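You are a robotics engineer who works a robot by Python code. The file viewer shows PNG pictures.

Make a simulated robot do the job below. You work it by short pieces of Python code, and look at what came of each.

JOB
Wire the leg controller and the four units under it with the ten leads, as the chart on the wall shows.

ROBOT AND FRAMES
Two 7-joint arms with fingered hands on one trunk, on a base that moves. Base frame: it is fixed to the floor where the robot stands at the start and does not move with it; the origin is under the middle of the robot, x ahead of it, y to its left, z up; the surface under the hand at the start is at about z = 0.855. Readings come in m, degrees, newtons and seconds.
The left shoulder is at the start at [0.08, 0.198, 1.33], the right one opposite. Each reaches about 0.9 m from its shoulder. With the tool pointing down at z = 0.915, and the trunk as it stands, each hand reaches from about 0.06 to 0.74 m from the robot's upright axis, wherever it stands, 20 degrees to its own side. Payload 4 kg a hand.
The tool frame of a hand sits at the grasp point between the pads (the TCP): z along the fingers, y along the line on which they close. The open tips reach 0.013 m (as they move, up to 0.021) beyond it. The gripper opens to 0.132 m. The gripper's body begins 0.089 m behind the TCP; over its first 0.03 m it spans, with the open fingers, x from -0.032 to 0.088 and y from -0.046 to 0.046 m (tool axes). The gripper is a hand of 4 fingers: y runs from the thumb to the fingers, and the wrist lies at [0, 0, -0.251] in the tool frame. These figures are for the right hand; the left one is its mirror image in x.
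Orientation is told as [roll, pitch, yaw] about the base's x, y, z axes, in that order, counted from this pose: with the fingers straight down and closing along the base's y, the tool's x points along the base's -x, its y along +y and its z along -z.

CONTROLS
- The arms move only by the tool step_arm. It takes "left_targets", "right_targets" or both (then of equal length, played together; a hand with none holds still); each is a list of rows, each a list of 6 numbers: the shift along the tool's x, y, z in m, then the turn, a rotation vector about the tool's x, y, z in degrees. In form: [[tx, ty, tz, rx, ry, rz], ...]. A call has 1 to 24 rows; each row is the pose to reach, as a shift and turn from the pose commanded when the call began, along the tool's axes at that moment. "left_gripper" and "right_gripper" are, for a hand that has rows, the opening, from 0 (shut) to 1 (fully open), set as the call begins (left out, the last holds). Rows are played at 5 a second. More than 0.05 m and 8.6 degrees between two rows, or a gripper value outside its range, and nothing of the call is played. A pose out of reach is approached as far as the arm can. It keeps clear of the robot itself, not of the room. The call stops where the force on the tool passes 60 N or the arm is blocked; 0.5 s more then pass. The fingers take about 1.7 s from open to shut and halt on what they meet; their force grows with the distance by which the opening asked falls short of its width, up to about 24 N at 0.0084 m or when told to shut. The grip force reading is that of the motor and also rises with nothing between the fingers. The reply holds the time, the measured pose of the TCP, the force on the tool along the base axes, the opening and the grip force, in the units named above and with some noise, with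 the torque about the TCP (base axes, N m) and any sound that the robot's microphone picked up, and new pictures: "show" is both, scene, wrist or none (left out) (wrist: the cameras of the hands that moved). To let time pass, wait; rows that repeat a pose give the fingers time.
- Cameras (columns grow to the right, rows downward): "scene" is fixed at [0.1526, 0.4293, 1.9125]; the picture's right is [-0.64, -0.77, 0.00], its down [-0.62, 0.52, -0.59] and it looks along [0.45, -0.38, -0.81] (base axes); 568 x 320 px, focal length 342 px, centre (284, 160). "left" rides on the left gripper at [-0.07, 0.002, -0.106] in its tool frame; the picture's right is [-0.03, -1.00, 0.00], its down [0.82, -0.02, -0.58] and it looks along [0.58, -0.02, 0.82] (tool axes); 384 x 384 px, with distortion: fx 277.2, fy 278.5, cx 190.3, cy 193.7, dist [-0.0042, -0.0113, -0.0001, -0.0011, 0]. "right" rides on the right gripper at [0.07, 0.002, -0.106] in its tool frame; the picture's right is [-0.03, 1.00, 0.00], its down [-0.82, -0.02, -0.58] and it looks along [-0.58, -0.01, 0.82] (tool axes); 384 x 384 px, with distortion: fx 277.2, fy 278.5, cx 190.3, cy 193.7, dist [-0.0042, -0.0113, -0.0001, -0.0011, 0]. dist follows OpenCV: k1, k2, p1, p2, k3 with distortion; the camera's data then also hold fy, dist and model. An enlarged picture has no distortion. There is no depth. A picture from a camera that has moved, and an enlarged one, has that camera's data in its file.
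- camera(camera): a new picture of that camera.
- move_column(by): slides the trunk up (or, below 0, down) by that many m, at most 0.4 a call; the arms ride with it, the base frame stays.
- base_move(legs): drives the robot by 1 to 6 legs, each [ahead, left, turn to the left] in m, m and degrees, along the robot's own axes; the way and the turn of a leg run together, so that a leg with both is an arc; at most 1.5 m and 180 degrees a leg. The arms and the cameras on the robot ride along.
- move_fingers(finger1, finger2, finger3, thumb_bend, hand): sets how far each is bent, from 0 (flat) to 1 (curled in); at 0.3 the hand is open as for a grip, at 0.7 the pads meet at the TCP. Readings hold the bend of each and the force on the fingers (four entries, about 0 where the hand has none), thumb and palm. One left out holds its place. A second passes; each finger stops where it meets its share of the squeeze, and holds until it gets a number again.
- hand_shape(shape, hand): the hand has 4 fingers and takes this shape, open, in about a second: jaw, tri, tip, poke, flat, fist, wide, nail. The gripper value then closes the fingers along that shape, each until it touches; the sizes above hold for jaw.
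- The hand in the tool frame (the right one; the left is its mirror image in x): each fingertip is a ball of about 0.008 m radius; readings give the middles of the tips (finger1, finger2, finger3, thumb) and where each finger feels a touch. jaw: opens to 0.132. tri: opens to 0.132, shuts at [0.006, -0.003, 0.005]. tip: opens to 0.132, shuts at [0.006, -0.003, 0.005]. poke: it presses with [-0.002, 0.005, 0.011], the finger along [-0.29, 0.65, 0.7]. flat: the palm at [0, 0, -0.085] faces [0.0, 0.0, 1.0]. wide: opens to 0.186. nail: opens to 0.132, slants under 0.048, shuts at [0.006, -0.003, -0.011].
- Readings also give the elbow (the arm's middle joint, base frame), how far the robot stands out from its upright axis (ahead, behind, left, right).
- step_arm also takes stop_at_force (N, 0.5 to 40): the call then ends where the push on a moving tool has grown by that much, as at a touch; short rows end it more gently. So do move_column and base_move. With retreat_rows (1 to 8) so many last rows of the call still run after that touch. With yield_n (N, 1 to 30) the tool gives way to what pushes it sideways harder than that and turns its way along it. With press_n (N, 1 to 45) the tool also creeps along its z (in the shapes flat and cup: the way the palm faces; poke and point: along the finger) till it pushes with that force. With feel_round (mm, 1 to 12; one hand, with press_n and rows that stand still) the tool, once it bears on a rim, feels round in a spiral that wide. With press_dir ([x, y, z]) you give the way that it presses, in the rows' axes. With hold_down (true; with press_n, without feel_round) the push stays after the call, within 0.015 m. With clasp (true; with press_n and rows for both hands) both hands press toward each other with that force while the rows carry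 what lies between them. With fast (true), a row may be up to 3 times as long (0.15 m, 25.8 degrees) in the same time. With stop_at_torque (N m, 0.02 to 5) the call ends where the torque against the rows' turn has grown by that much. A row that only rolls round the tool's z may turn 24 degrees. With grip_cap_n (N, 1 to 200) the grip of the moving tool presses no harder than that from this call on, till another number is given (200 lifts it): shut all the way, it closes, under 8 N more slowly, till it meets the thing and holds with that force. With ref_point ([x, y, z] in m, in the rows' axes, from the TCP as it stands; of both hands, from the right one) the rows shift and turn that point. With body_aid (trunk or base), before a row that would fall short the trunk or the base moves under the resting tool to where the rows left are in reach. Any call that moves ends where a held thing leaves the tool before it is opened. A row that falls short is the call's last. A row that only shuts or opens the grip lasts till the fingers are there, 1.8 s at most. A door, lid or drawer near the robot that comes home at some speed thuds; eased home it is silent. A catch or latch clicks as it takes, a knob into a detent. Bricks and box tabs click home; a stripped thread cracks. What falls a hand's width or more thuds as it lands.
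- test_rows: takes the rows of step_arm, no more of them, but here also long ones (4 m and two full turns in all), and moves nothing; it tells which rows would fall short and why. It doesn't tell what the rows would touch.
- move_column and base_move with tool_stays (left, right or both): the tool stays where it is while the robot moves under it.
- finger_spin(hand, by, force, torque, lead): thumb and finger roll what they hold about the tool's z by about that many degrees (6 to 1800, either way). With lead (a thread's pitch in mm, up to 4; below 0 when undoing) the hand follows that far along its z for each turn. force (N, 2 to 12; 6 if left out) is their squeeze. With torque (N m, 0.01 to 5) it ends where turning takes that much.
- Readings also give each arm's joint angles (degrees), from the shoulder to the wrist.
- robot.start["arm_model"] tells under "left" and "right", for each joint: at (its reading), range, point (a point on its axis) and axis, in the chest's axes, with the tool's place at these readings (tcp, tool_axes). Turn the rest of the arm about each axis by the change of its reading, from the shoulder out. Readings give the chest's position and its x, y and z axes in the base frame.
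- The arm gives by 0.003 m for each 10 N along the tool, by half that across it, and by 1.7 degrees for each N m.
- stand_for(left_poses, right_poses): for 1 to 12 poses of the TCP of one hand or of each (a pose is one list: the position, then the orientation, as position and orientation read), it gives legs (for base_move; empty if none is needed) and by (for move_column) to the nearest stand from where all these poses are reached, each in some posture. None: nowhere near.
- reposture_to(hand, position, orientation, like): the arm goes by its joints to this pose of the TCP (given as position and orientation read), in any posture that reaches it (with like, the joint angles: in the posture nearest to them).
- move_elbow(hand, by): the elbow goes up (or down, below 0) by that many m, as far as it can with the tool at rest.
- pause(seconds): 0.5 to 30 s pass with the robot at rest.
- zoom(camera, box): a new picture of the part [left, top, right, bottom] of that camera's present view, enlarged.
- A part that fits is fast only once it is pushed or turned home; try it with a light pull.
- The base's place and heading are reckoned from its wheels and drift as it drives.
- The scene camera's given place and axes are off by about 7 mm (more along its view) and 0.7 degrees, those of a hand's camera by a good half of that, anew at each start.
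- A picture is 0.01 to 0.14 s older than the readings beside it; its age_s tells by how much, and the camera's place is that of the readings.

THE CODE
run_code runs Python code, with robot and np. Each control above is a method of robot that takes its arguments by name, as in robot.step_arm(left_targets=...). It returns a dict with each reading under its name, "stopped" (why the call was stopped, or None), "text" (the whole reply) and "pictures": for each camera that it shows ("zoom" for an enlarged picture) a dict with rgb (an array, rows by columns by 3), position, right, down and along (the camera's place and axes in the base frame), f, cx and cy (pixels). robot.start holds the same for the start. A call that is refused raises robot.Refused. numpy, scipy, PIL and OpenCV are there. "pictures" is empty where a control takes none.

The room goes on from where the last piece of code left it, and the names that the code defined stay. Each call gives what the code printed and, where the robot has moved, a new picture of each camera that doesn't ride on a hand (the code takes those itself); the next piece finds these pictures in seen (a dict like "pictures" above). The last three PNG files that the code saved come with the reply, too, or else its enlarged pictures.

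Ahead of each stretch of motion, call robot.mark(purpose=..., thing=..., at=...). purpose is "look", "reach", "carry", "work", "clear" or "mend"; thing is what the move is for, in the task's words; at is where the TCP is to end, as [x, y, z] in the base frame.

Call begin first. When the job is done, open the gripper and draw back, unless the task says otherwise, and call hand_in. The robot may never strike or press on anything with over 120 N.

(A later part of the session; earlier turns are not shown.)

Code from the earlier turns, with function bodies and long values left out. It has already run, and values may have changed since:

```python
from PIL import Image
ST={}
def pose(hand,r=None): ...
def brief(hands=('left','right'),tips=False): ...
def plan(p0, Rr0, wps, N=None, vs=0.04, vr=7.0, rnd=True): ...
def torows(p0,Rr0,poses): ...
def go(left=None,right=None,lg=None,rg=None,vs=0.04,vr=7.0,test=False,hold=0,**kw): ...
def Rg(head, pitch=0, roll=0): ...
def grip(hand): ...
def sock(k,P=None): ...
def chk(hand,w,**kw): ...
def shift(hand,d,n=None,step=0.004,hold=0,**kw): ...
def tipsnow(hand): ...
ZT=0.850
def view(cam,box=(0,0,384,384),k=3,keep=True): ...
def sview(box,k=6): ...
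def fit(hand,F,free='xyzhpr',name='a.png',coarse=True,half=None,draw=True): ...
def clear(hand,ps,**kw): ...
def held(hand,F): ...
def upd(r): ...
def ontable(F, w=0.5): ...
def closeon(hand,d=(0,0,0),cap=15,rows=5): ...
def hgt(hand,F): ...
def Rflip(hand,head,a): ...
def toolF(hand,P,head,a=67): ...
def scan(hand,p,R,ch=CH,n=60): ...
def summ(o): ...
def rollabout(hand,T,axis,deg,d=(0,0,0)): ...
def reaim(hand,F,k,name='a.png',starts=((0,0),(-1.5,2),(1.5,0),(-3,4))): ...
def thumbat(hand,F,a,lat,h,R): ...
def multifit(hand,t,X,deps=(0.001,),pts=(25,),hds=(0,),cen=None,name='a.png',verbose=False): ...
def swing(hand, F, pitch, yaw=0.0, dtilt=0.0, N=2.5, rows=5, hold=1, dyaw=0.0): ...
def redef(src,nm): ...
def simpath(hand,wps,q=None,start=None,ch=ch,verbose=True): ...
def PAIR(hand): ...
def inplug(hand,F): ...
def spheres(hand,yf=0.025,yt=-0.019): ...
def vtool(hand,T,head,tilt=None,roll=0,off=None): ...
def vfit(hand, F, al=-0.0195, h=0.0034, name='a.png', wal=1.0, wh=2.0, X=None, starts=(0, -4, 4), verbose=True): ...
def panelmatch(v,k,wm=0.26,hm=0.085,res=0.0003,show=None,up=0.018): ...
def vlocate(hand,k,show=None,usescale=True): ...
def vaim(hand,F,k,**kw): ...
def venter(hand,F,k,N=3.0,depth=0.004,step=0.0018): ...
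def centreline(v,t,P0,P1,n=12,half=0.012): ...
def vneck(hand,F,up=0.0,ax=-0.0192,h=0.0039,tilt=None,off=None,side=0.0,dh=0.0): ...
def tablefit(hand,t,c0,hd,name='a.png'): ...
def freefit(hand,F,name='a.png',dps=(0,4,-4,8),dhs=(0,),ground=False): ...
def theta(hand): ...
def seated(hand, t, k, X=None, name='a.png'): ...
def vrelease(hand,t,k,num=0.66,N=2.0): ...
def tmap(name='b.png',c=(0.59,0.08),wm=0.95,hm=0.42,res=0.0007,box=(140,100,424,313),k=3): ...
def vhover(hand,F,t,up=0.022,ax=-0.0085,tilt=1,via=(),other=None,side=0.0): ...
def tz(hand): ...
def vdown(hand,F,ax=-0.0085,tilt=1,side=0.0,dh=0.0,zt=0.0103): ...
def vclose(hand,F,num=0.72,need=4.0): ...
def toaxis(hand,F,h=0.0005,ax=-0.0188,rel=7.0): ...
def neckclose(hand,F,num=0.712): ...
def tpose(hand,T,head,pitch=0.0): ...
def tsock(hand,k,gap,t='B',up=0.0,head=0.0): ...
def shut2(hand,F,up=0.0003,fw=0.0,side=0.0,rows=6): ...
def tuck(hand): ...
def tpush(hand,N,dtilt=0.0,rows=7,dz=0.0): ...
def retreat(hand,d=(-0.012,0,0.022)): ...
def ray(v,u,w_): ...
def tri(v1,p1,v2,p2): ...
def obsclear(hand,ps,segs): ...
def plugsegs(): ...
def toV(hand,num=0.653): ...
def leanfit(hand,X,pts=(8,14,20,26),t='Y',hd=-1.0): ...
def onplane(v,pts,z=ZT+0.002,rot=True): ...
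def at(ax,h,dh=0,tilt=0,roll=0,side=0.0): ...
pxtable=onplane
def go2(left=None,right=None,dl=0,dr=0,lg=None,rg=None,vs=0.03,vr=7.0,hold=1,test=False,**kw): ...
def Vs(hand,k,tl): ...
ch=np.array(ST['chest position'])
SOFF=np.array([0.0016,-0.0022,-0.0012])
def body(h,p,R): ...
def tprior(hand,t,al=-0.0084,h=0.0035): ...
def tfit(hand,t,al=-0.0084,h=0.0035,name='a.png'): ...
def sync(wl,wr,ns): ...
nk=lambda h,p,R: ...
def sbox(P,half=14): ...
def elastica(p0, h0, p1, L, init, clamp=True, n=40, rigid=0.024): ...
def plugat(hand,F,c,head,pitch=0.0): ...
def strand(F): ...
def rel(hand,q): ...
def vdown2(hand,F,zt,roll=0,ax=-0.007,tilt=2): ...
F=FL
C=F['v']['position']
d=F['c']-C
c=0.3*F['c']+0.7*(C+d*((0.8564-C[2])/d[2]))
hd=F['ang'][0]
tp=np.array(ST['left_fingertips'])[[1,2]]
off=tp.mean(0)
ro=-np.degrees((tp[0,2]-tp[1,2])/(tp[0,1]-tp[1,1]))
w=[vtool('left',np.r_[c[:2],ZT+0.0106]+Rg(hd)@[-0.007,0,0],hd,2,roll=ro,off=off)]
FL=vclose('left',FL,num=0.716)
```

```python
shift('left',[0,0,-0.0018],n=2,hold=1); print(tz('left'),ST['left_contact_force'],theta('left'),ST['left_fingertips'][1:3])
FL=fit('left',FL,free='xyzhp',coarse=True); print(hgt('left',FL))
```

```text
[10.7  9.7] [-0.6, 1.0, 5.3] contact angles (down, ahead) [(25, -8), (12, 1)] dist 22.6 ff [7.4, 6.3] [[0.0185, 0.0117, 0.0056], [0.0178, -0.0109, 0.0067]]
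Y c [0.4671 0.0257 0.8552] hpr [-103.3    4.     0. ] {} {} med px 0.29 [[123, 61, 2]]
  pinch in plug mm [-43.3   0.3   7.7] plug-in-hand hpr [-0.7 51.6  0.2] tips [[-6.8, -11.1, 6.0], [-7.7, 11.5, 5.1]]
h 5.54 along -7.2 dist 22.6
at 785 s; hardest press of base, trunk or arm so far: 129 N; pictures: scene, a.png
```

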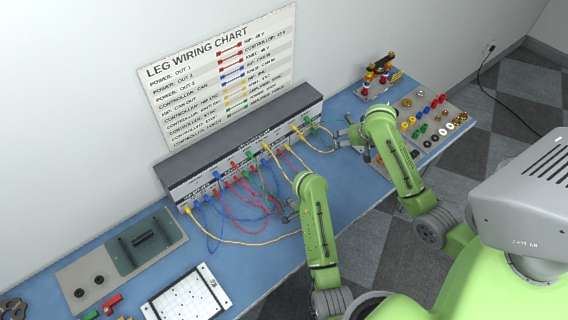

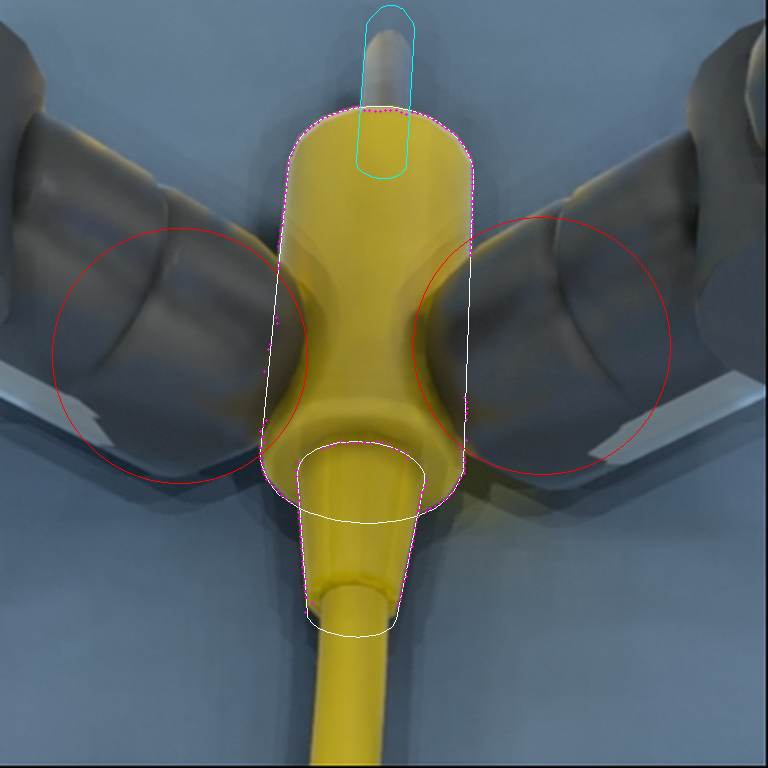

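```python
def setrel(hand,F,c,ang):
    F=dict(F,c=np.array(c,float),ang=np.array(ang,float),G=Rg(*ang)); P,hd_,pt,rl=grip(hand); Gh=Rg(hd_,pt,rl); F['rel']=(Gh.T@(F['c']-P),Gh.T@F['G']); return F
FL=setrel('left',FL,[0.4671,0.0268,0.8563],[-103.1,0,0]); c0=FL['c']
w=[plugat('left',FL,c0+[-0.001,0.001,0.004],-103,None),plugat('left',FL,[0.456,0.055,0.8605],-94,None),plugat('left',FL,[0.457,0.115,0.8605],-75,None),plugat('left',FL,[0.488,0.185,0.8605],-52,None),plugat('left',FL,[0.530,0.213,0.8605],-33,None)]
q=np.array(ST['left_joint angles']); cur=pose('left')
for i,x in enumerate(w):
    q=simpath('left',[(str(i),x)],q=q,start=cur,ch=ch,verbose=False); cur=x; print(q.round(),rel('left',q)[1:])
r=go(left=w,test=True)
robot.mark(purpose='carry',thing='yellow plug onto a cable, to take it by the neck',at=w[-1][0].tolist())
go(left=w,vs=0.016,vr=6); brief(('left',),tips=True); print(rel('left',ST['left_joint angles'])[1:],theta('left'),tz('left'))
FL=fit('left',held('left',FL),free='xyzhp',coarse=True); print(hgt('left',FL))
v=view('left',(0,0,384,384),k=3,keep=False); Image.fromarray(v['rgb']).rotate(180).save('b.png')
s=sview((140,100,424,313),k=6); tmap('c.png',k=6,res=0.0005,wm=0.6,hm=0.44,c=(0.59,0.14))
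```

```text
[ -29.   -9.   57.   65.   61. -146. -104.] [array([ 0.054,  0.211, -0.166]), array([ 0.185,  0.138, -0.25 ])]
[ -27.  -17.   62.   68.   62. -147.  -97.] [array([ 0.035,  0.22 , -0.161]), array([ 0.164,  0.155, -0.253])]
[ -19.  -26.   67.   72.   61. -147.  -86.] [array([ 0.008,  0.222, -0.151]), array([ 0.138,  0.177, -0.254])]
[  -9.  -26.   68.   70.   59. -144.  -75.] [array([ 0.004,  0.209, -0.151]), array([ 0.143,  0.188, -0.25 ])]
[  -5.  -19.   67.   63.   55. -141.  -63.] [array([ 0.023,  0.203, -0.159]), array([ 0.173,  0.19 , -0.243])]
11 rows: every row is in reach
left fingertips at the last pose, as now bent (base frame): [[0.439, 0.151, 0.878], [0.519, 0.207, 0.863], [0.531, 0.226, 0.863], [0.548, 0.322, 0.882]]
t 788.3 stopped: None
  left [0.5091 0.2279 0.8686] [-0.9, 2.2, 147.2] F [-0.4, 0.5, -0.2] open 0.1876 grip 4.5 ff [0.0, 4.9, 4.8, 0.0, 0.1, 0.0] q [  -5.  -20.   67.   63.   53. -138.  -65.]
    tips [[-0.0176, 0.1024, -0.0122], [0.0178, 0.0119, 0.0068], [0.0178, -0.0109, 0.0067], [-0.0189, -0.1015, -0.0142]] [0.02, 0.67, 0.68, 0.0]
   ["left joints allow a turn about the tool's z of: [120.0, -250.0]", 'hardest press of base, trunk or arm so far: 129 N', 'stops so far: 3']
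[array([ 0.02 ,  0.204, -0.158]), array([ 0.167,  0.19 , -0.245])] contact angles (down, ahead) [(14, 4), (17, -6)] dist 22.8 ff [4.9, 4.8] [12.3 12.8]
Y c [0.5299 0.2141 0.8581] hpr [-32.7  -0.9   0.6] {} {} med px 0.23 [[124, 44, 13]]
  pinch in plug mm [-42.8   0.5   4.1] plug-in-hand hpr [ 0.  46.9 -0.3] tips [[-7.0, -11.4, 4.2], [-7.0, 11.4, 4.4]]
h 4.32 along -7.0 dist 22.8
at 788 s; hardest press of base, trunk or arm so far: 129 N; pictures: scene, a.png, b.png, c.png
```

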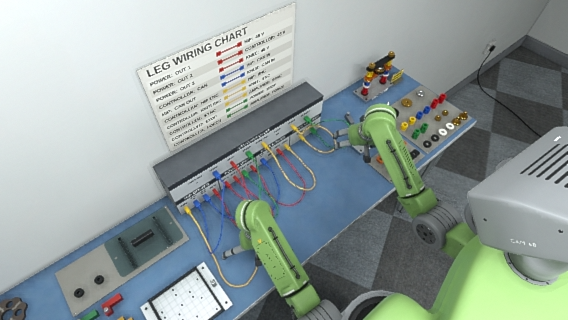

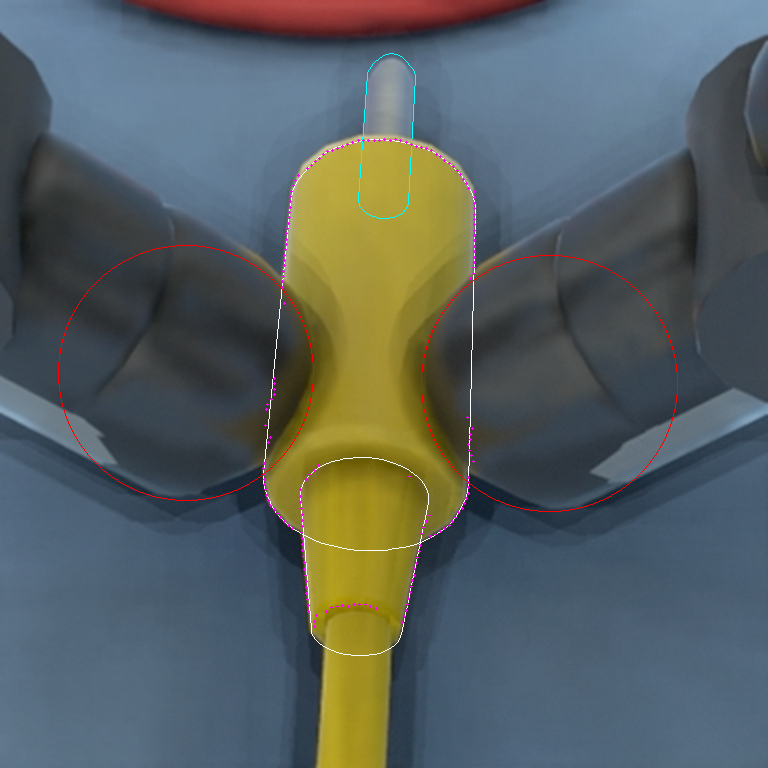

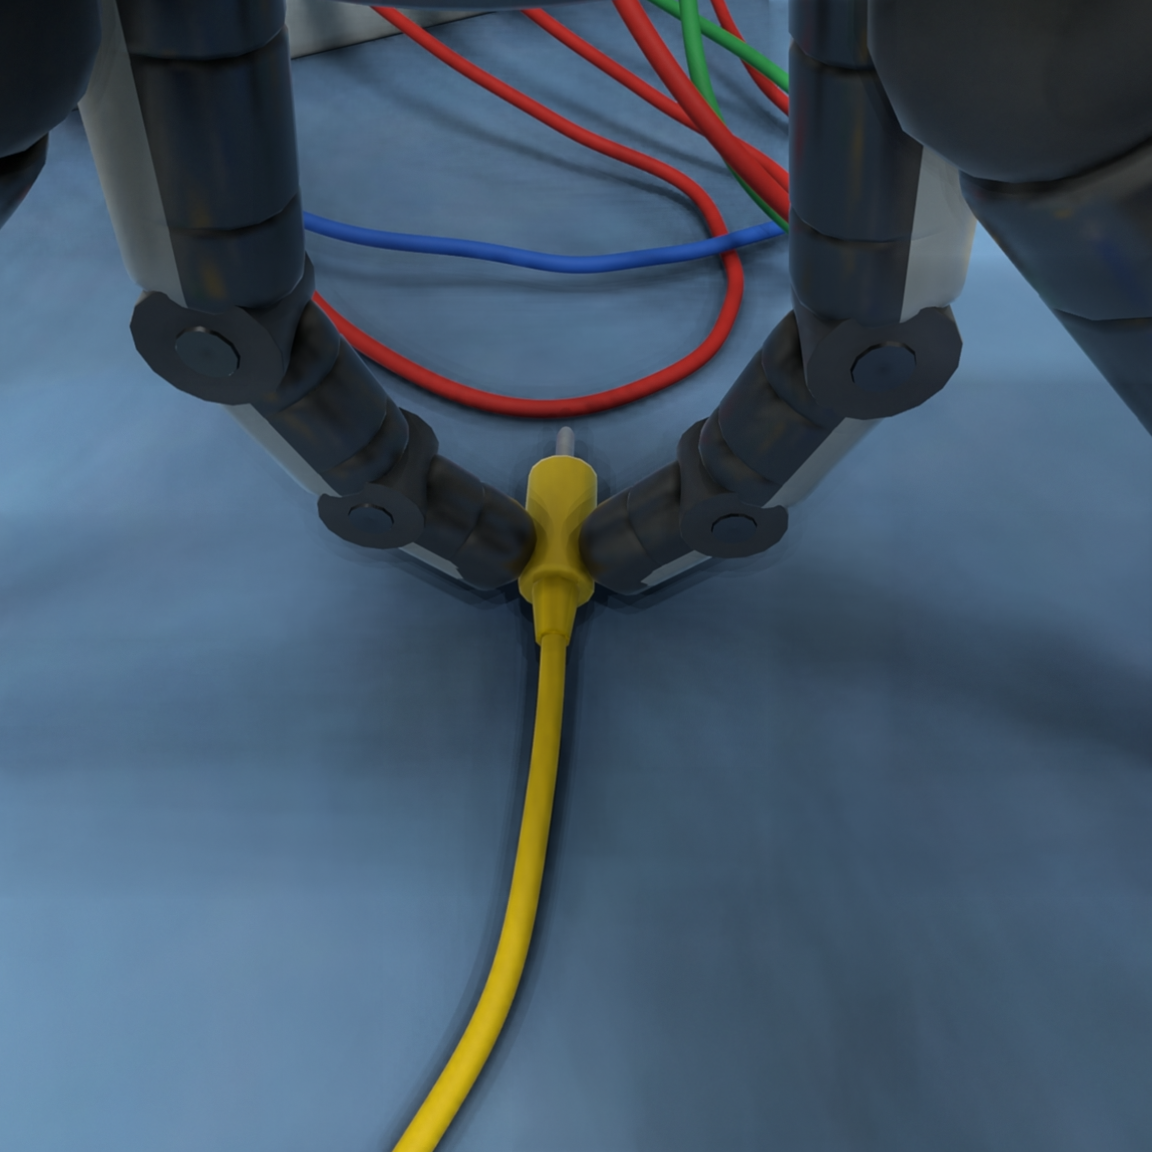

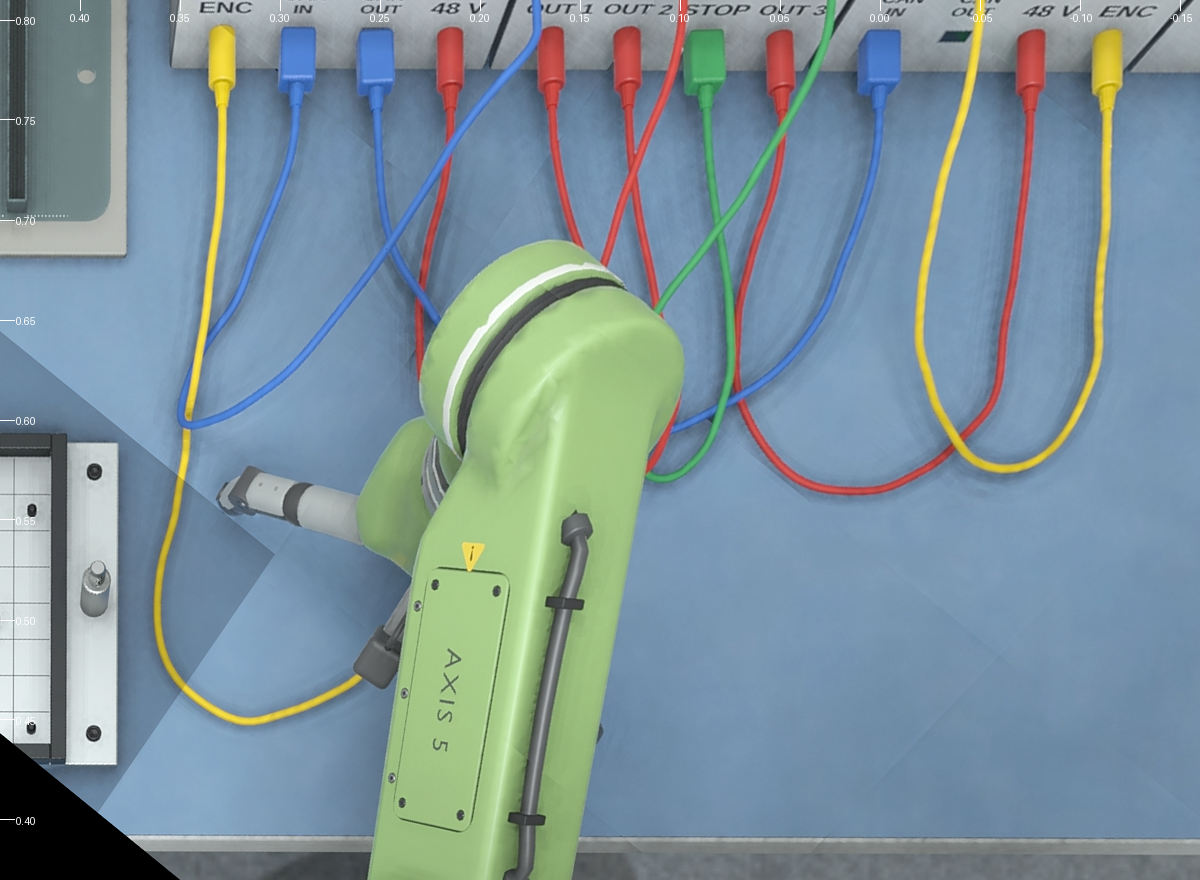

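```python
P=pxtable(v,[(500,405),(566,407),(630,393)],z=0.8515); print(P.round(4),((P-FL['c'])@Rg(FL['ang'][0])*1000).round(1))
hd=-32.7; a_=Rg(hd)[:,0]; al=((P[1]-FL['c'])@a_); c0=held('left',FL)['c']; cc=np.r_[(c0+a_*(al+0.0045))[:2],0.8607]
w=[plugat('left',FL,np.r_[(c0+a_*0.008)[:2],0.866],hd,None),plugat('left',FL,cc-a_*0.004+[0,0,0.005],hd,None),plugat('left',FL,cc,hd,None)]
go(left=w,vs=0.009,vr=6,hold=1); print(tz('left'),ST['left_contact_force'],theta('left'))
FL=fit('left',held('left',FL),free='xyzhp',coarse=True); print(hgt('left',FL))
v=view('left',(0,0,384,384),k=3,keep=False); Image.fromarray(v['rgb']).rotate(180).save('b.png')
```

```text
[[0.5724 0.2045 0.8515]
 [0.5644 0.1928 0.8515]
 [0.561  0.1788 0.8515]] [[ 41.   14.9  -6.6]
 [ 40.6   0.8  -6.6]
 [ 45.3 -12.8  -6.6]]
[15.3 15. ] [0.3, -0.6, -0.6] contact angles (down, ahead) [(13, 11), (18, -6)] dist 21.8 ff [4.8, 4.6]
Y c [0.5669 0.1892 0.8605] hpr [-33.   -0.7   0.5] {} {} med px 0.24 [[122, 42, 13]]
  pinch in plug mm [-42.7   0.4   4. ] plug-in-hand hpr [-0.2 46.9 -0.1] tips [[-7.3, -10.4, 4.8], [-6.9, 11.4, 4.3]]
h 4.55 along -7.1 dist 21.8
at 790 s; hardest press of base, trunk or arm so far: 129 N; pictures: scene, a.png, b.png
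```

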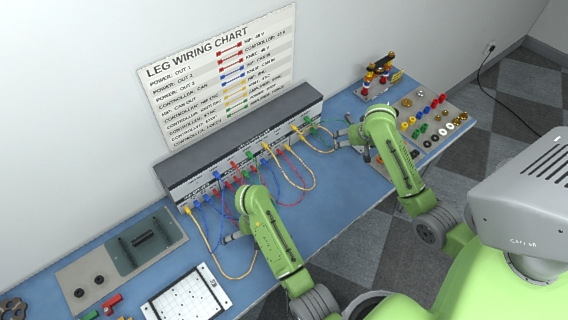

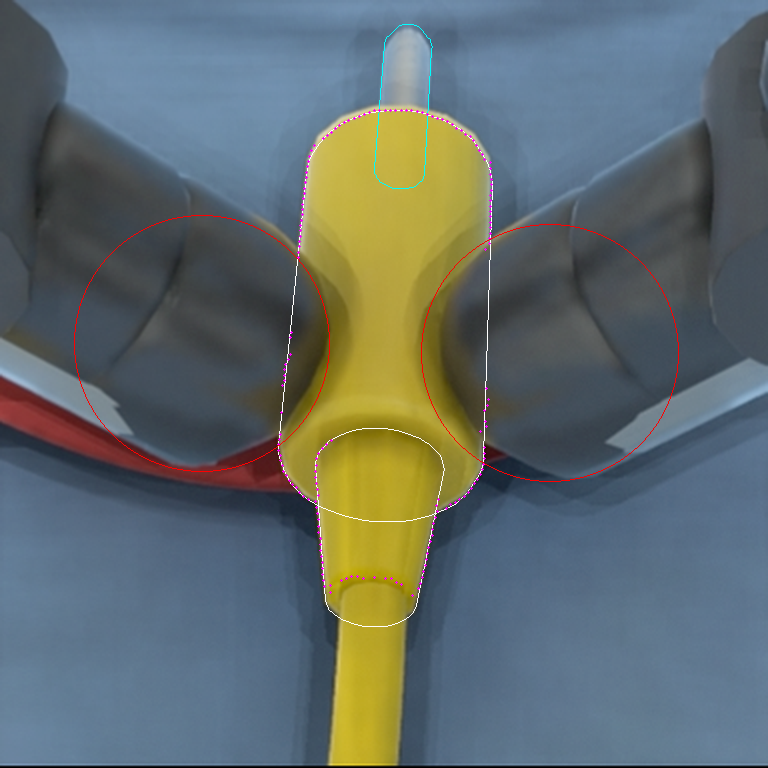

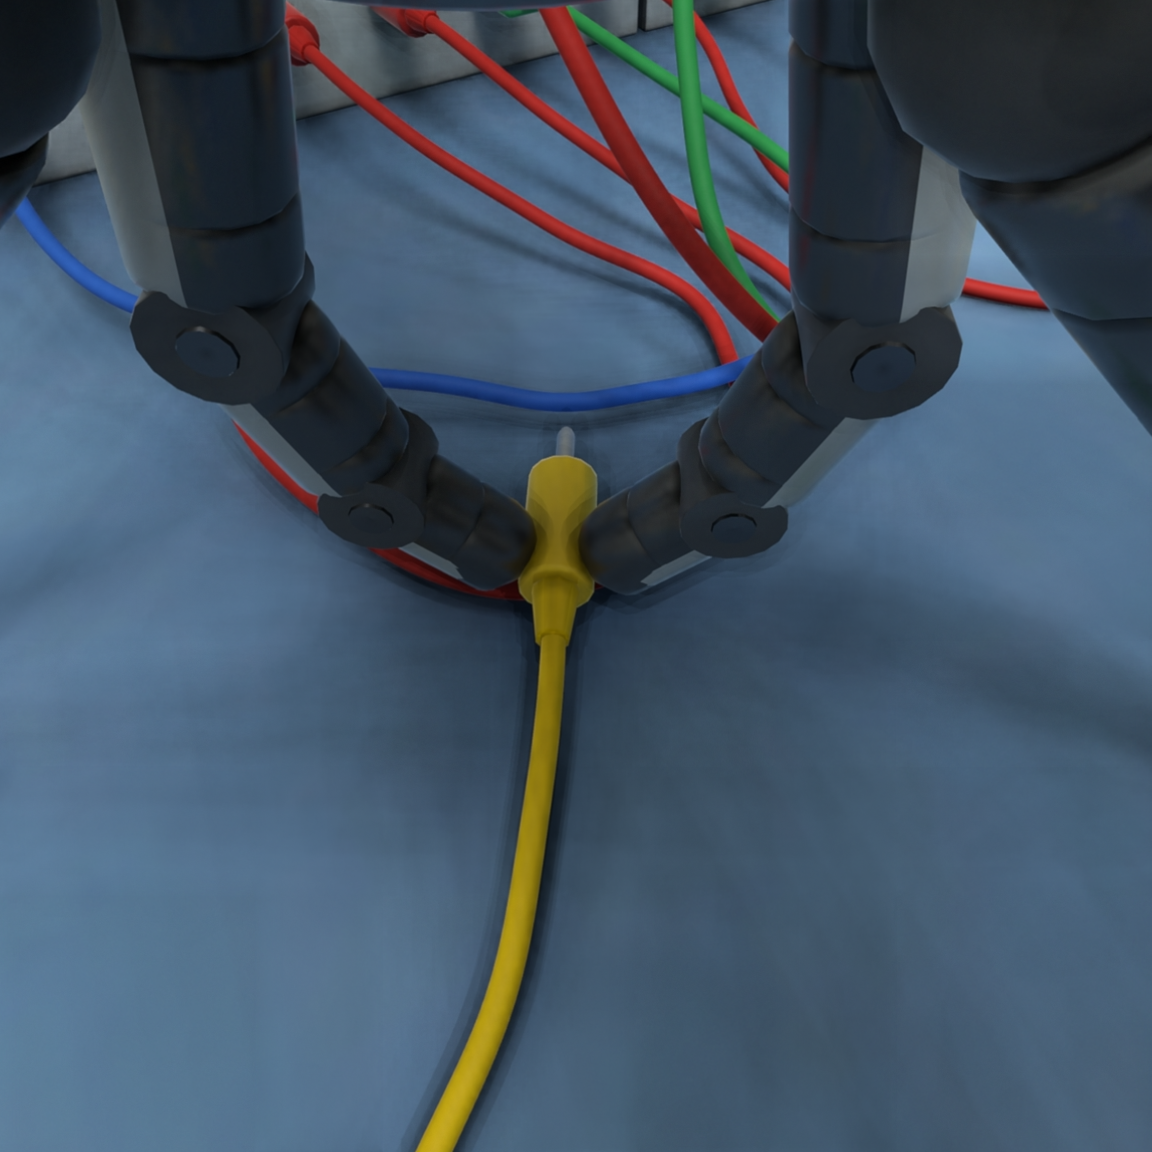

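```python
robot.mark(purpose='reach',thing='yellow plug, by its neck',at=list(ST['left_position']))
upd(robot.move_fingers(finger2=0.655,finger3=0.655,hand='left')); print(ST['left_fingertips'][1:3],ST.get('left_touch'),tz('left'))
FL=freefit('left',FL,dps=(0,-6,6,-12),dhs=(0,-8))
```

```text
[[0.018, 0.0176, 0.0058], [0.0177, -0.0168, 0.0063]] None [15.6 15.6]
Y [0.567  0.1881 0.8594] hp [-33.7   0.4] [[175, 46, 15]] px 0.23 tips [[-6.9, -16.4, 6.3], [-7.7, 18.0, 6.3]] front edge 3.0 neck 9.2 mm over table
at 791 s; hardest press of base, trunk or arm so far: 129 N; pictures: scene, a.png
```

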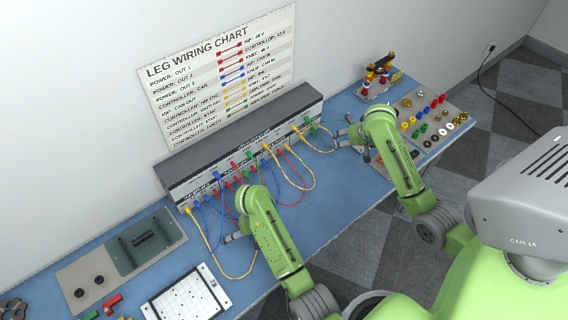

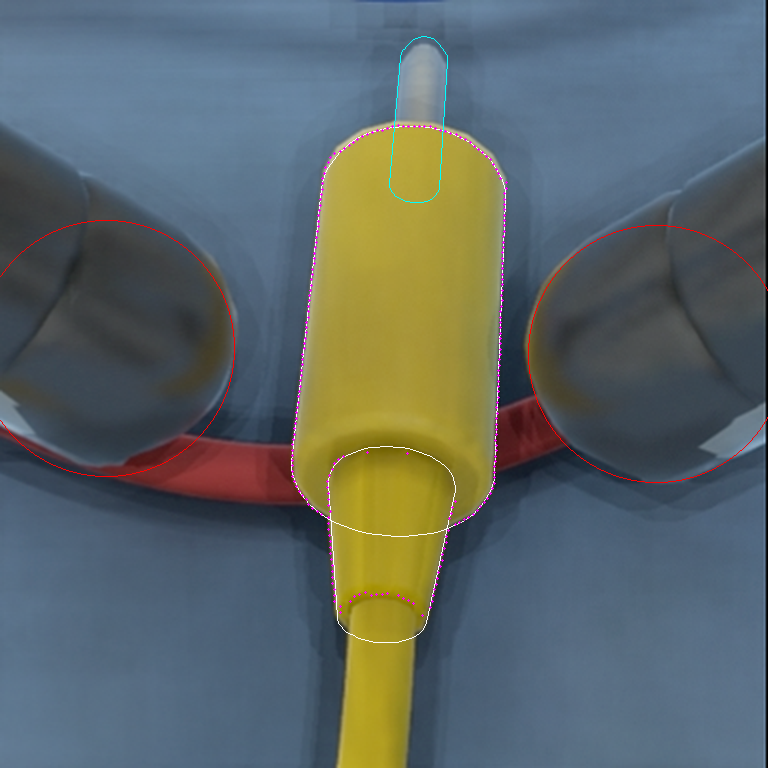

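```python
w=[vneck('left',FL,ax=-0.0135,h=0.0052,tilt=5),vneck('left',FL,ax=-0.0182,h=0.0022,tilt=8),vneck('left',FL,ax=-0.0188,h=0.0004,tilt=8)]
upd(robot.step_arm(left_targets=torows(*pose('left'),w+[w[-1]]))); print(tz('left'),ST['left_contact_force'],ST.get('left_touch'))
FL=freefit('left',FL,dps=(0,-4,4))
```

```text
[10.4 11.2] [0.4, 0.3, 0.1] None
Y [0.5677 0.1888 0.8602] hp [-33.7   0.7] [[174, 48, 17]] px 0.25 tips [[-18.7, -17.0, 0.4], [-18.6, 16.1, 1.2]] front edge 3.9 neck 9.9 mm over table
at 792 s; hardest press of base, trunk or arm so far: 129 N; pictures: scene, a.png
```

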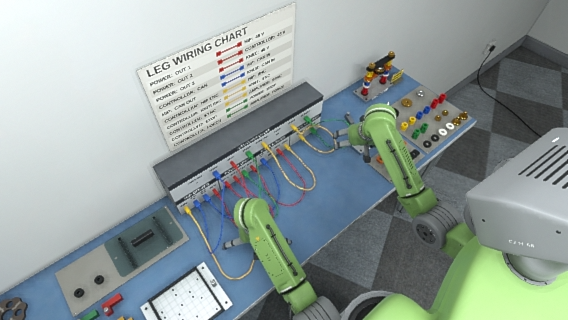

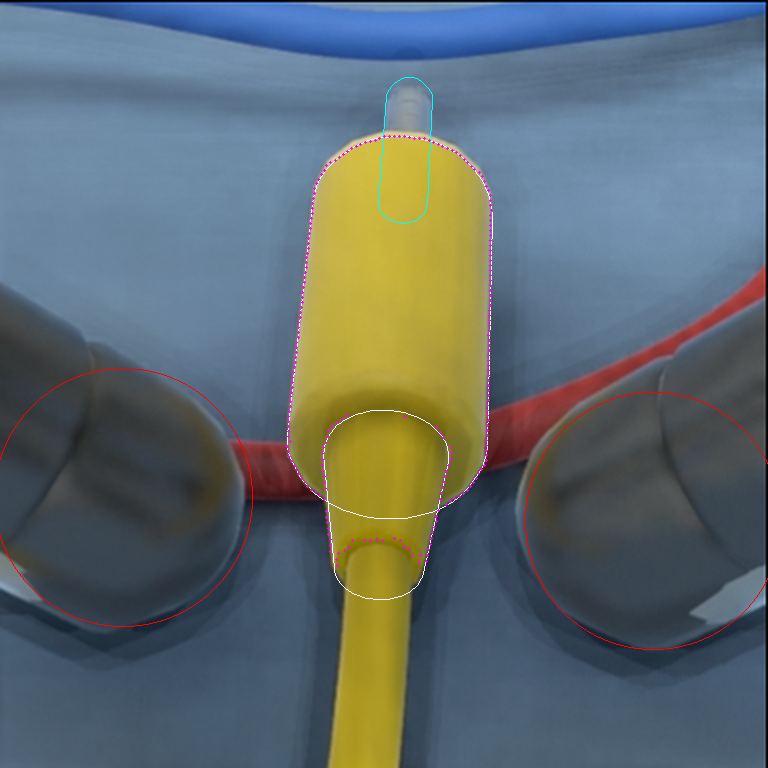

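```python
FL=neckclose('left',FL)
off=np.array(ST['left_fingertips'])[[1,2]].mean(0); T0=tipsnow('left')[[1,2]].mean(0)
w=[vtool('left',T0+[-0.008,0.006,0.025],-33,8,off=off),vtool('left',[0.552,0.225,0.945],-26,8,off=off),vtool('left',[0.60,0.255,0.978],-12,8,off=off),vtool('left',[0.66,0.264,0.98],-3,8,off=off),vtool('left',sock('c_hipenc')+SOFF+[-0.075,0,0.003],0,8,off=off)]
q=np.array(ST['left_joint angles']); cur=pose('left')
for i,x in enumerate(w):
    q=simpath('left',[(str(i),x)],q=q,start=cur,ch=ch,verbose=False); cur=x; print(q.round(),rel('left',q)[1:],(x[0]+np.array(ST['left_fingertips'])@x[1].T).round(3)[[0,3]].tolist())
chk('left',w); r=go(left=w,test=True)
qq=vtool('left',sock('c_hipenc')+SOFF+[-0.029,0,0.001],0,8,off=off); print({k:v for k,v in obsclear('left',[qq],plugsegs()).items() if v[0]<25},clear('left',[qq]))
```

```text
contact angles (down, ahead) [(4, 8), (2, 27)] dist 16.3 ff [3.9, 1.5] [[0.0182, 0.0083, 0.0046], [0.0174, -0.008, 0.0053]] [-0.3, 0.3, -0.3]
  held Y hpr [-28.9  -3.2   0. ] [[125, 23, 17]] px 0.21 pinch in plug [-20.4  -0.7  -0.1] dist 16.3 ff [3.9, 1.5]
[  -5.  -18.   67.   65.   56. -137.  -65.] [array([ 0.025,  0.203, -0.16 ]), array([ 0.176,  0.19 , -0.241])] [[0.457, 0.14, 0.898], [0.566, 0.312, 0.9]]
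[  -3.  -18.   80.   58.   62. -146.  -53.] [array([ 0.025,  0.201, -0.159]), array([ 0.19 ,  0.193, -0.207])] [[0.474, 0.15, 0.957], [0.562, 0.333, 0.959]]
[  -0.   -5.   80.   45.   61. -146.  -42.] [array([ 0.063,  0.198, -0.167]), array([ 0.234,  0.198, -0.177])] [[0.542, 0.163, 0.99], [0.583, 0.363, 0.992]]
[  -0.   13.   67.   37.   54. -139.  -39.] [array([ 0.115,  0.198, -0.163]), array([ 0.287,  0.198, -0.158])] [[0.617, 0.164, 0.992], [0.626, 0.368, 0.994]]
[  -0.   26.   54.   32.   48. -132.  -42.] [array([ 0.15 ,  0.198, -0.151]), array([ 0.322,  0.198, -0.145])] [[0.665, 0.163, 0.984], [0.663, 0.367, 0.986]]
left clearance mm {'table': (7.3, 'f3_0')}
7 rows: every row is in reach
left fingertips at the last pose, as now bent (base frame): [[0.665, 0.163, 0.984], [0.703, 0.257, 0.972], [0.703, 0.273, 0.972], [0.663, 0.366, 0.985]]
{'c_can': (22.6, 'f2_1')} {'panel': (18.4, 'f2_0')}
at 793 s; hardest press of base, trunk or arm so far: 129 N; pictures: scene, a.png
```

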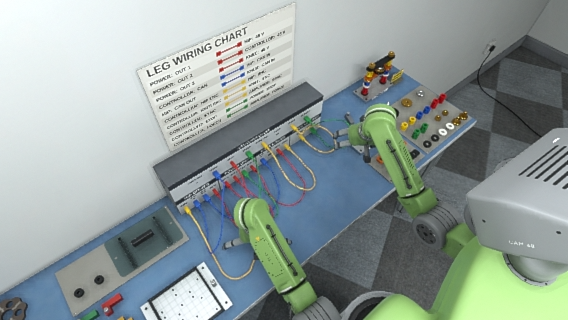

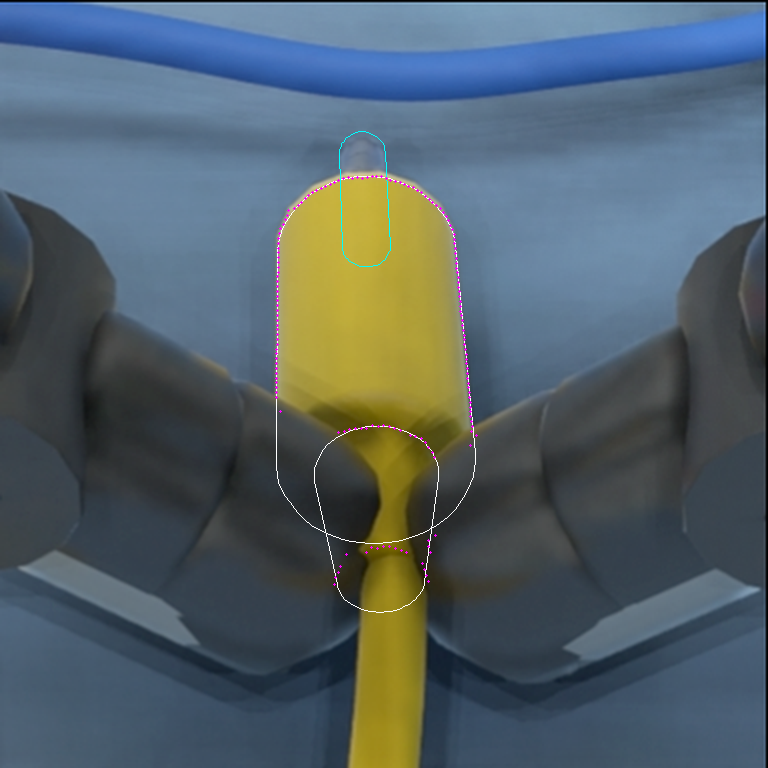

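```python
upd(robot.pause(seconds=0.5)); print(theta('left'),ST['left_fingertips'][1:3],ST['left_bend'],ST.get('left_touch'),ST['left_contact_force'])
FL=vfit('left',FL,al=-0.020,h=0.0,wh=0.4,wal=0.5)
```

```text
contact angles (down, ahead) [(4, 7), (0, 18)] dist 16.3 ff [3.9, 1.6] [[0.0182, 0.0083, 0.0046], [0.0174, -0.008, 0.0053]] [0.02, 0.7, 0.7, 0.0] [None, [0.0189, 0.0024, 0.005], [0.0188, -0.0037, 0.0053], None] [-0.5, -0.1, 0.3]
  held Y hpr [-28.9  -3.3   0. ] [[122, 19, 17]] px 0.19 pinch in plug [-20.3  -0.6  -0.3] dist 16.3 ff [3.9, 1.6]
at 794 s; hardest press of base, trunk or arm so far: 129 N; pictures: scene, a.png
```

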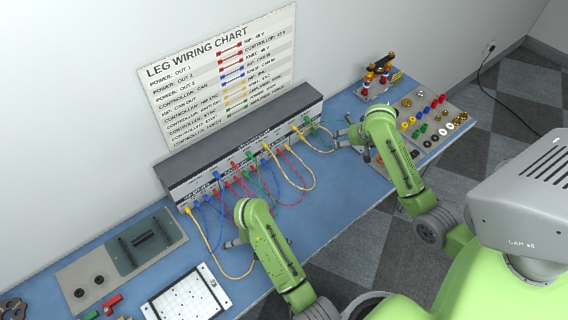

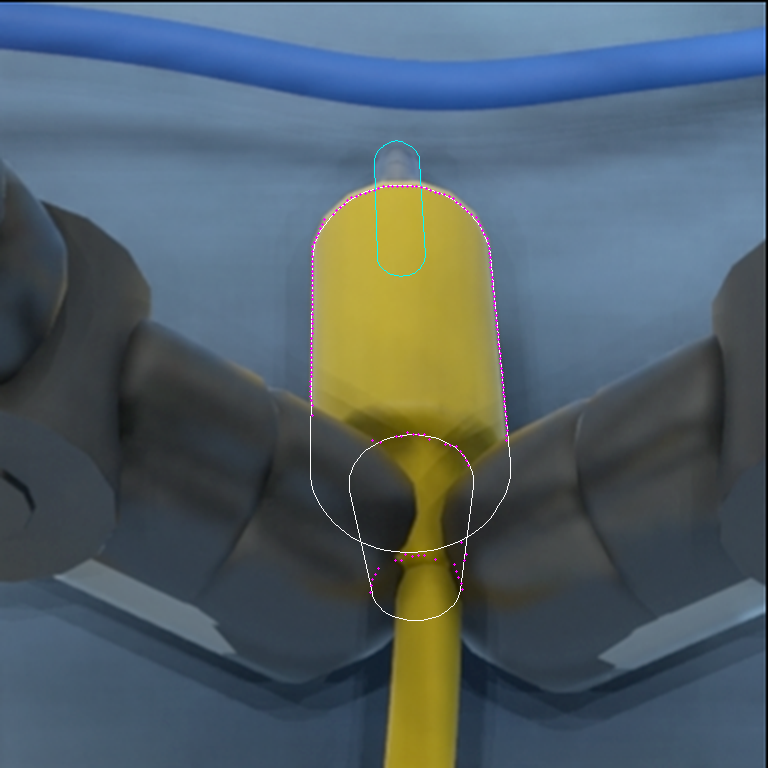

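```python
robot.mark(purpose='mend',thing='yellow plug, new grip on its neck',at=list(ST['left_position']))
upd(robot.move_fingers(finger2=0.665,finger3=0.665,hand='left')); print(ST['left_fingertips'][1:3],ST.get('left_touch'),tz('left'))
FL=freefit('left',FL,dps=(0,3,-3),dhs=(0,-4))
```

```text
[[0.0184, 0.0159, 0.0051], [0.018, -0.0154, 0.0051]] None [11.  10.8]
Y [0.5669 0.1898 0.8607] hp [-31.2   0.2] [[174, 51, 11]] px 0.29 tips [[-18.1, -15.1, 0.3], [-17.1, 16.2, 0.2]] front edge 4.3 neck 10.7 mm over table
at 795 s; hardest press of base, trunk or arm so far: 129 N; pictures: scene, a.png
```

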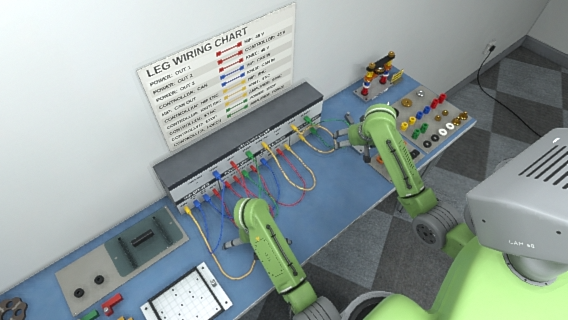

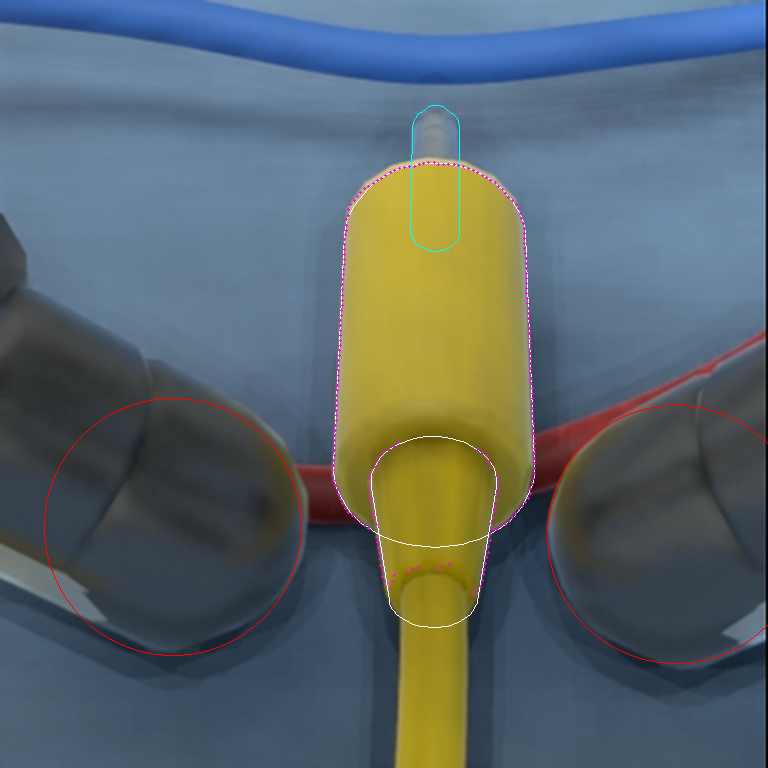

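```python
w=[vneck('left',FL,ax=-0.0199,h=0.0008,tilt=8)]
upd(robot.step_arm(left_targets=torows(*pose('left'),w*2))); print(tz('left'),ST['left_contact_force'],ST.get('left_touch'))
FL=freefit('left',FL,dps=(0,-3,3),name='b.png')
t_=inplug('left',FL)
if abs(t_[:,0].mean()+19.8)<1.0 and abs(t_[:,2].mean()-0.7)<0.9: FL=neckclose('left',FL)
```

```text
[12.2 11.7] [-0.4, 0.1, 0.2] None
Y [0.5675 0.1883 0.8598] hp [-31.2   0.7] [[174, 49, 18]] px 0.28 tips [[-21.5, -14.4, 2.7], [-20.3, 15.7, 2.1]] front edge 3.5 neck 9.6 mm over table
at 795 s; hardest press of base, trunk or arm so far: 129 N; pictures: scene, b.png
```

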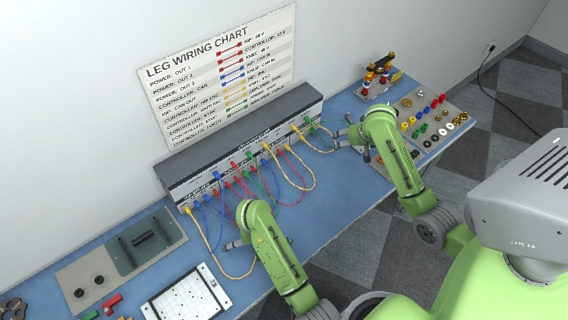

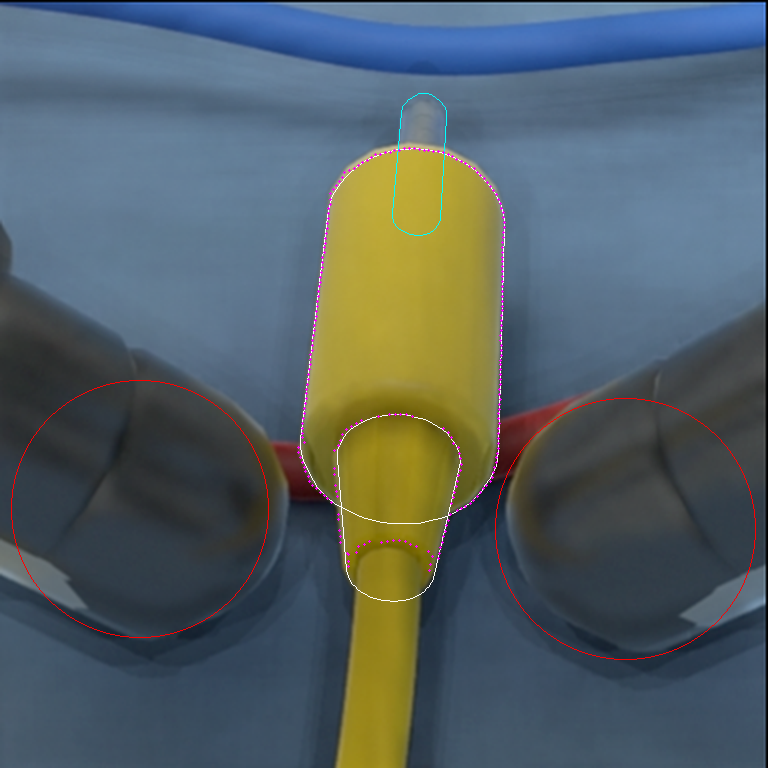

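```python
shift('left',list(Rg(-31)@[0.0004,-0.0004,-0.0015]),n=1,hold=1); print(tz('left'),ST['left_contact_force'],ST.get('left_touch'))
FL=freefit('left',FL,dps=(0,-3,3),name='b.png')
t_=inplug('left',FL)
if abs(t_[:,0].mean()+19.8)<1.2 and abs(t_[:,2].mean()-0.6)<1.0: FL=neckclose('left',FL)
```

```text
[11.2 10.7] [0.6, 0.3, 0.9] [None, None, [0.0137, -0.013, 0.0142], None]
Y [0.5683 0.1887 0.8604] hp [-31.3   0.8] [[174, 52, 17]] px 0.32 tips [[-21.6, -14.3, 1.1], [-20.4, 15.8, 0.6]] front edge 4.1 neck 10.1 mm over table
contact angles (down, ahead) [(13, 12), (40, -7)] dist 18.6 ff [4.9, 7.5] [[0.0178, 0.0072, 0.0048], [0.0173, -0.0113, 0.0065]] [-0.8, -0.5, 1.9]
  held Y hpr [-31.8   1.8   0. ] [[133, 23, 14]] px 0.22 pinch in plug [-21.    0.3   0.7] dist 18.6 ff [4.9, 7.5]
at 797 s; hardest press of base, trunk or arm so far: 129 N; pictures: scene, b.png, a.png
```

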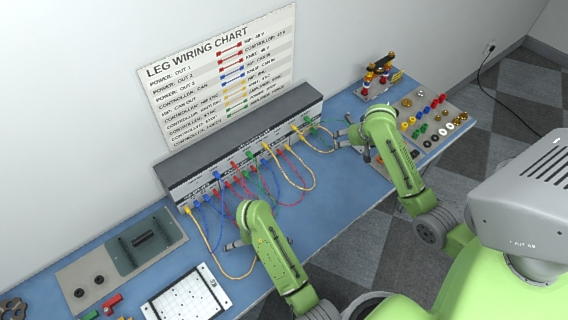

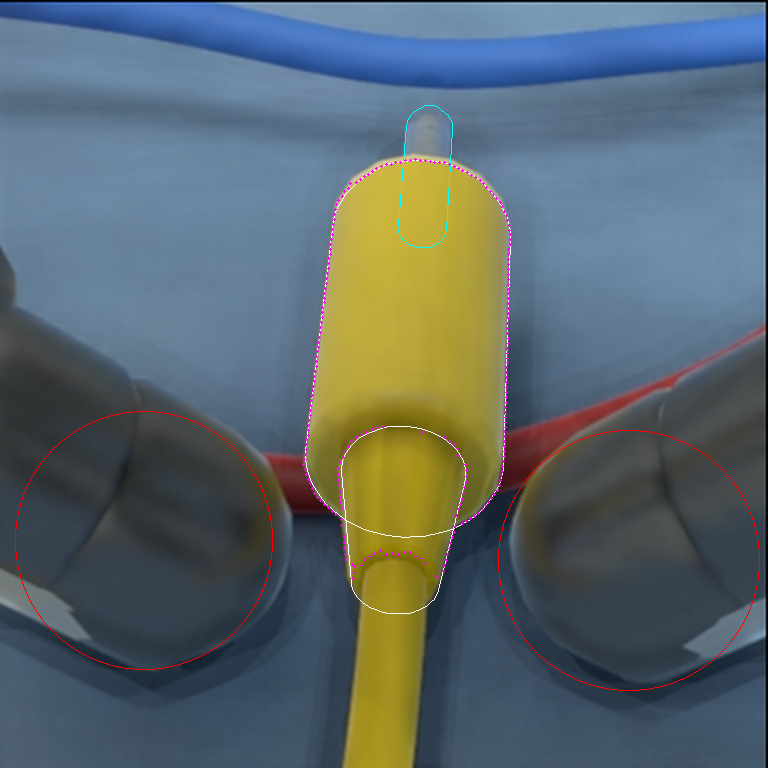

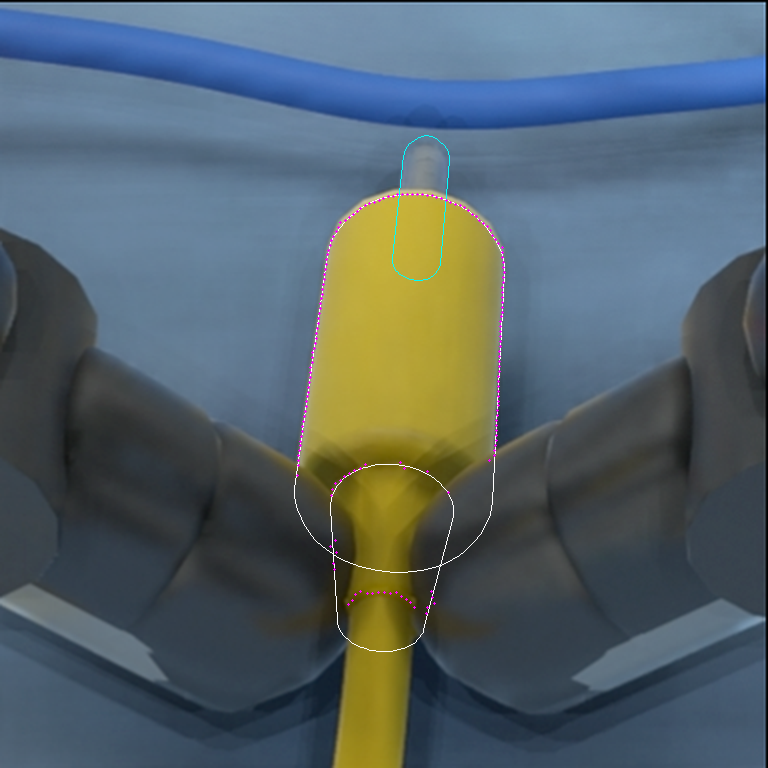

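```python
off=np.array(ST['left_fingertips'])[[1,2]].mean(0); T0=tipsnow('left')[[1,2]].mean(0)
robot.mark(purpose='carry',thing='yellow plug to CONTROLLER HIP ENC',at=(sock('c_hipenc')+[-0.09,0,0.005]).tolist())
go(left=[vtool('left',T0+[-0.003,0.002,0.010],-31,8,off=off)],vs=0.005); print(theta('left'),ST['left_fingertips'][1:3],ST['left_contact_force'])
FL=vfit('left',FL,al=-0.0208,h=0.0008,wh=0.6,wal=1)
```

```text
contact angles (down, ahead) [(13, 9), (-17, 1)] dist 19.5 ff [2.0, 2.0] [[0.0185, 0.0091, 0.0037], [0.0184, -0.0103, 0.0061]] [-0.1, 0.3, 0.2]
  held Y hpr [-31.9  -1.7   0. ] [[136, 33, 11]] px 0.23 pinch in plug [-20.9   0.8   1.2] dist 19.5 ff [2.0, 2.0]
at 798 s; hardest press of base, trunk or arm so far: 129 N; pictures: scene, a.png
```

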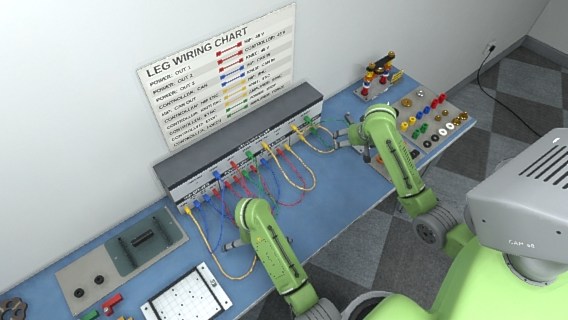

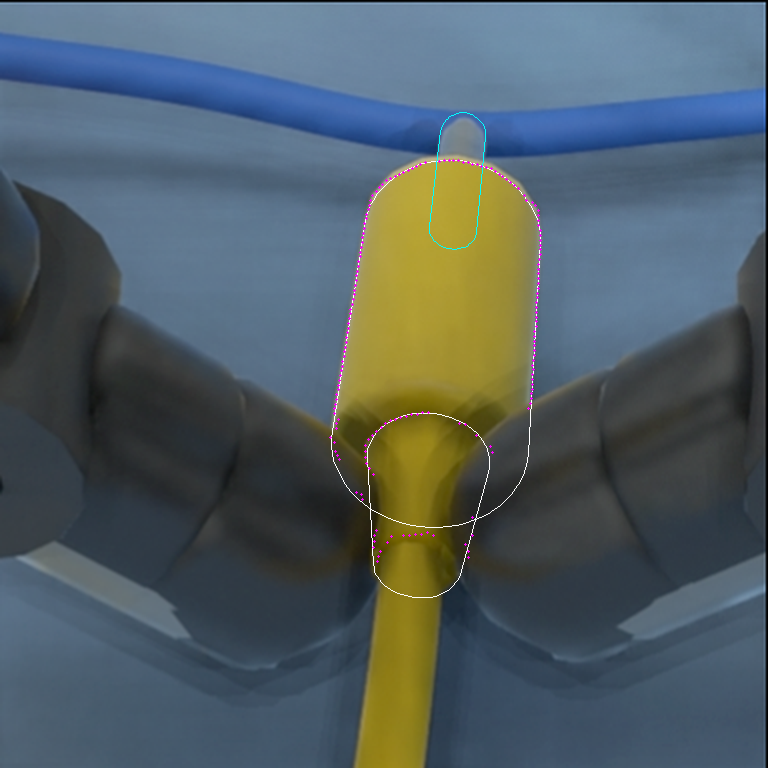

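```python
upd(robot.move_fingers(finger2=0.712,finger3=0.712,hand='left')); print(theta('left'),ST['left_fingertips'][1:3],ST['left_contact_force'])
FL=vfit('left',FL,al=-0.0208,h=0.0008,wh=0.6,wal=1)
```

```text
contact angles (down, ahead) [(16, 7), (22, 7)] dist 17.0 ff [6.1, 5.8] [[0.0181, 0.0098, 0.0069], [0.0181, -0.0071, 0.0048]] [-1.4, -0.2, -1.1]
  held Y hpr [-28.6  -1.4   0. ] [[125, 25, 10]] px 0.23 pinch in plug [-21.2   0.3   1.9] dist 17.0 ff [6.1, 5.8]
at 799 s; hardest press of base, trunk or arm so far: 129 N; pictures: scene, a.png
```

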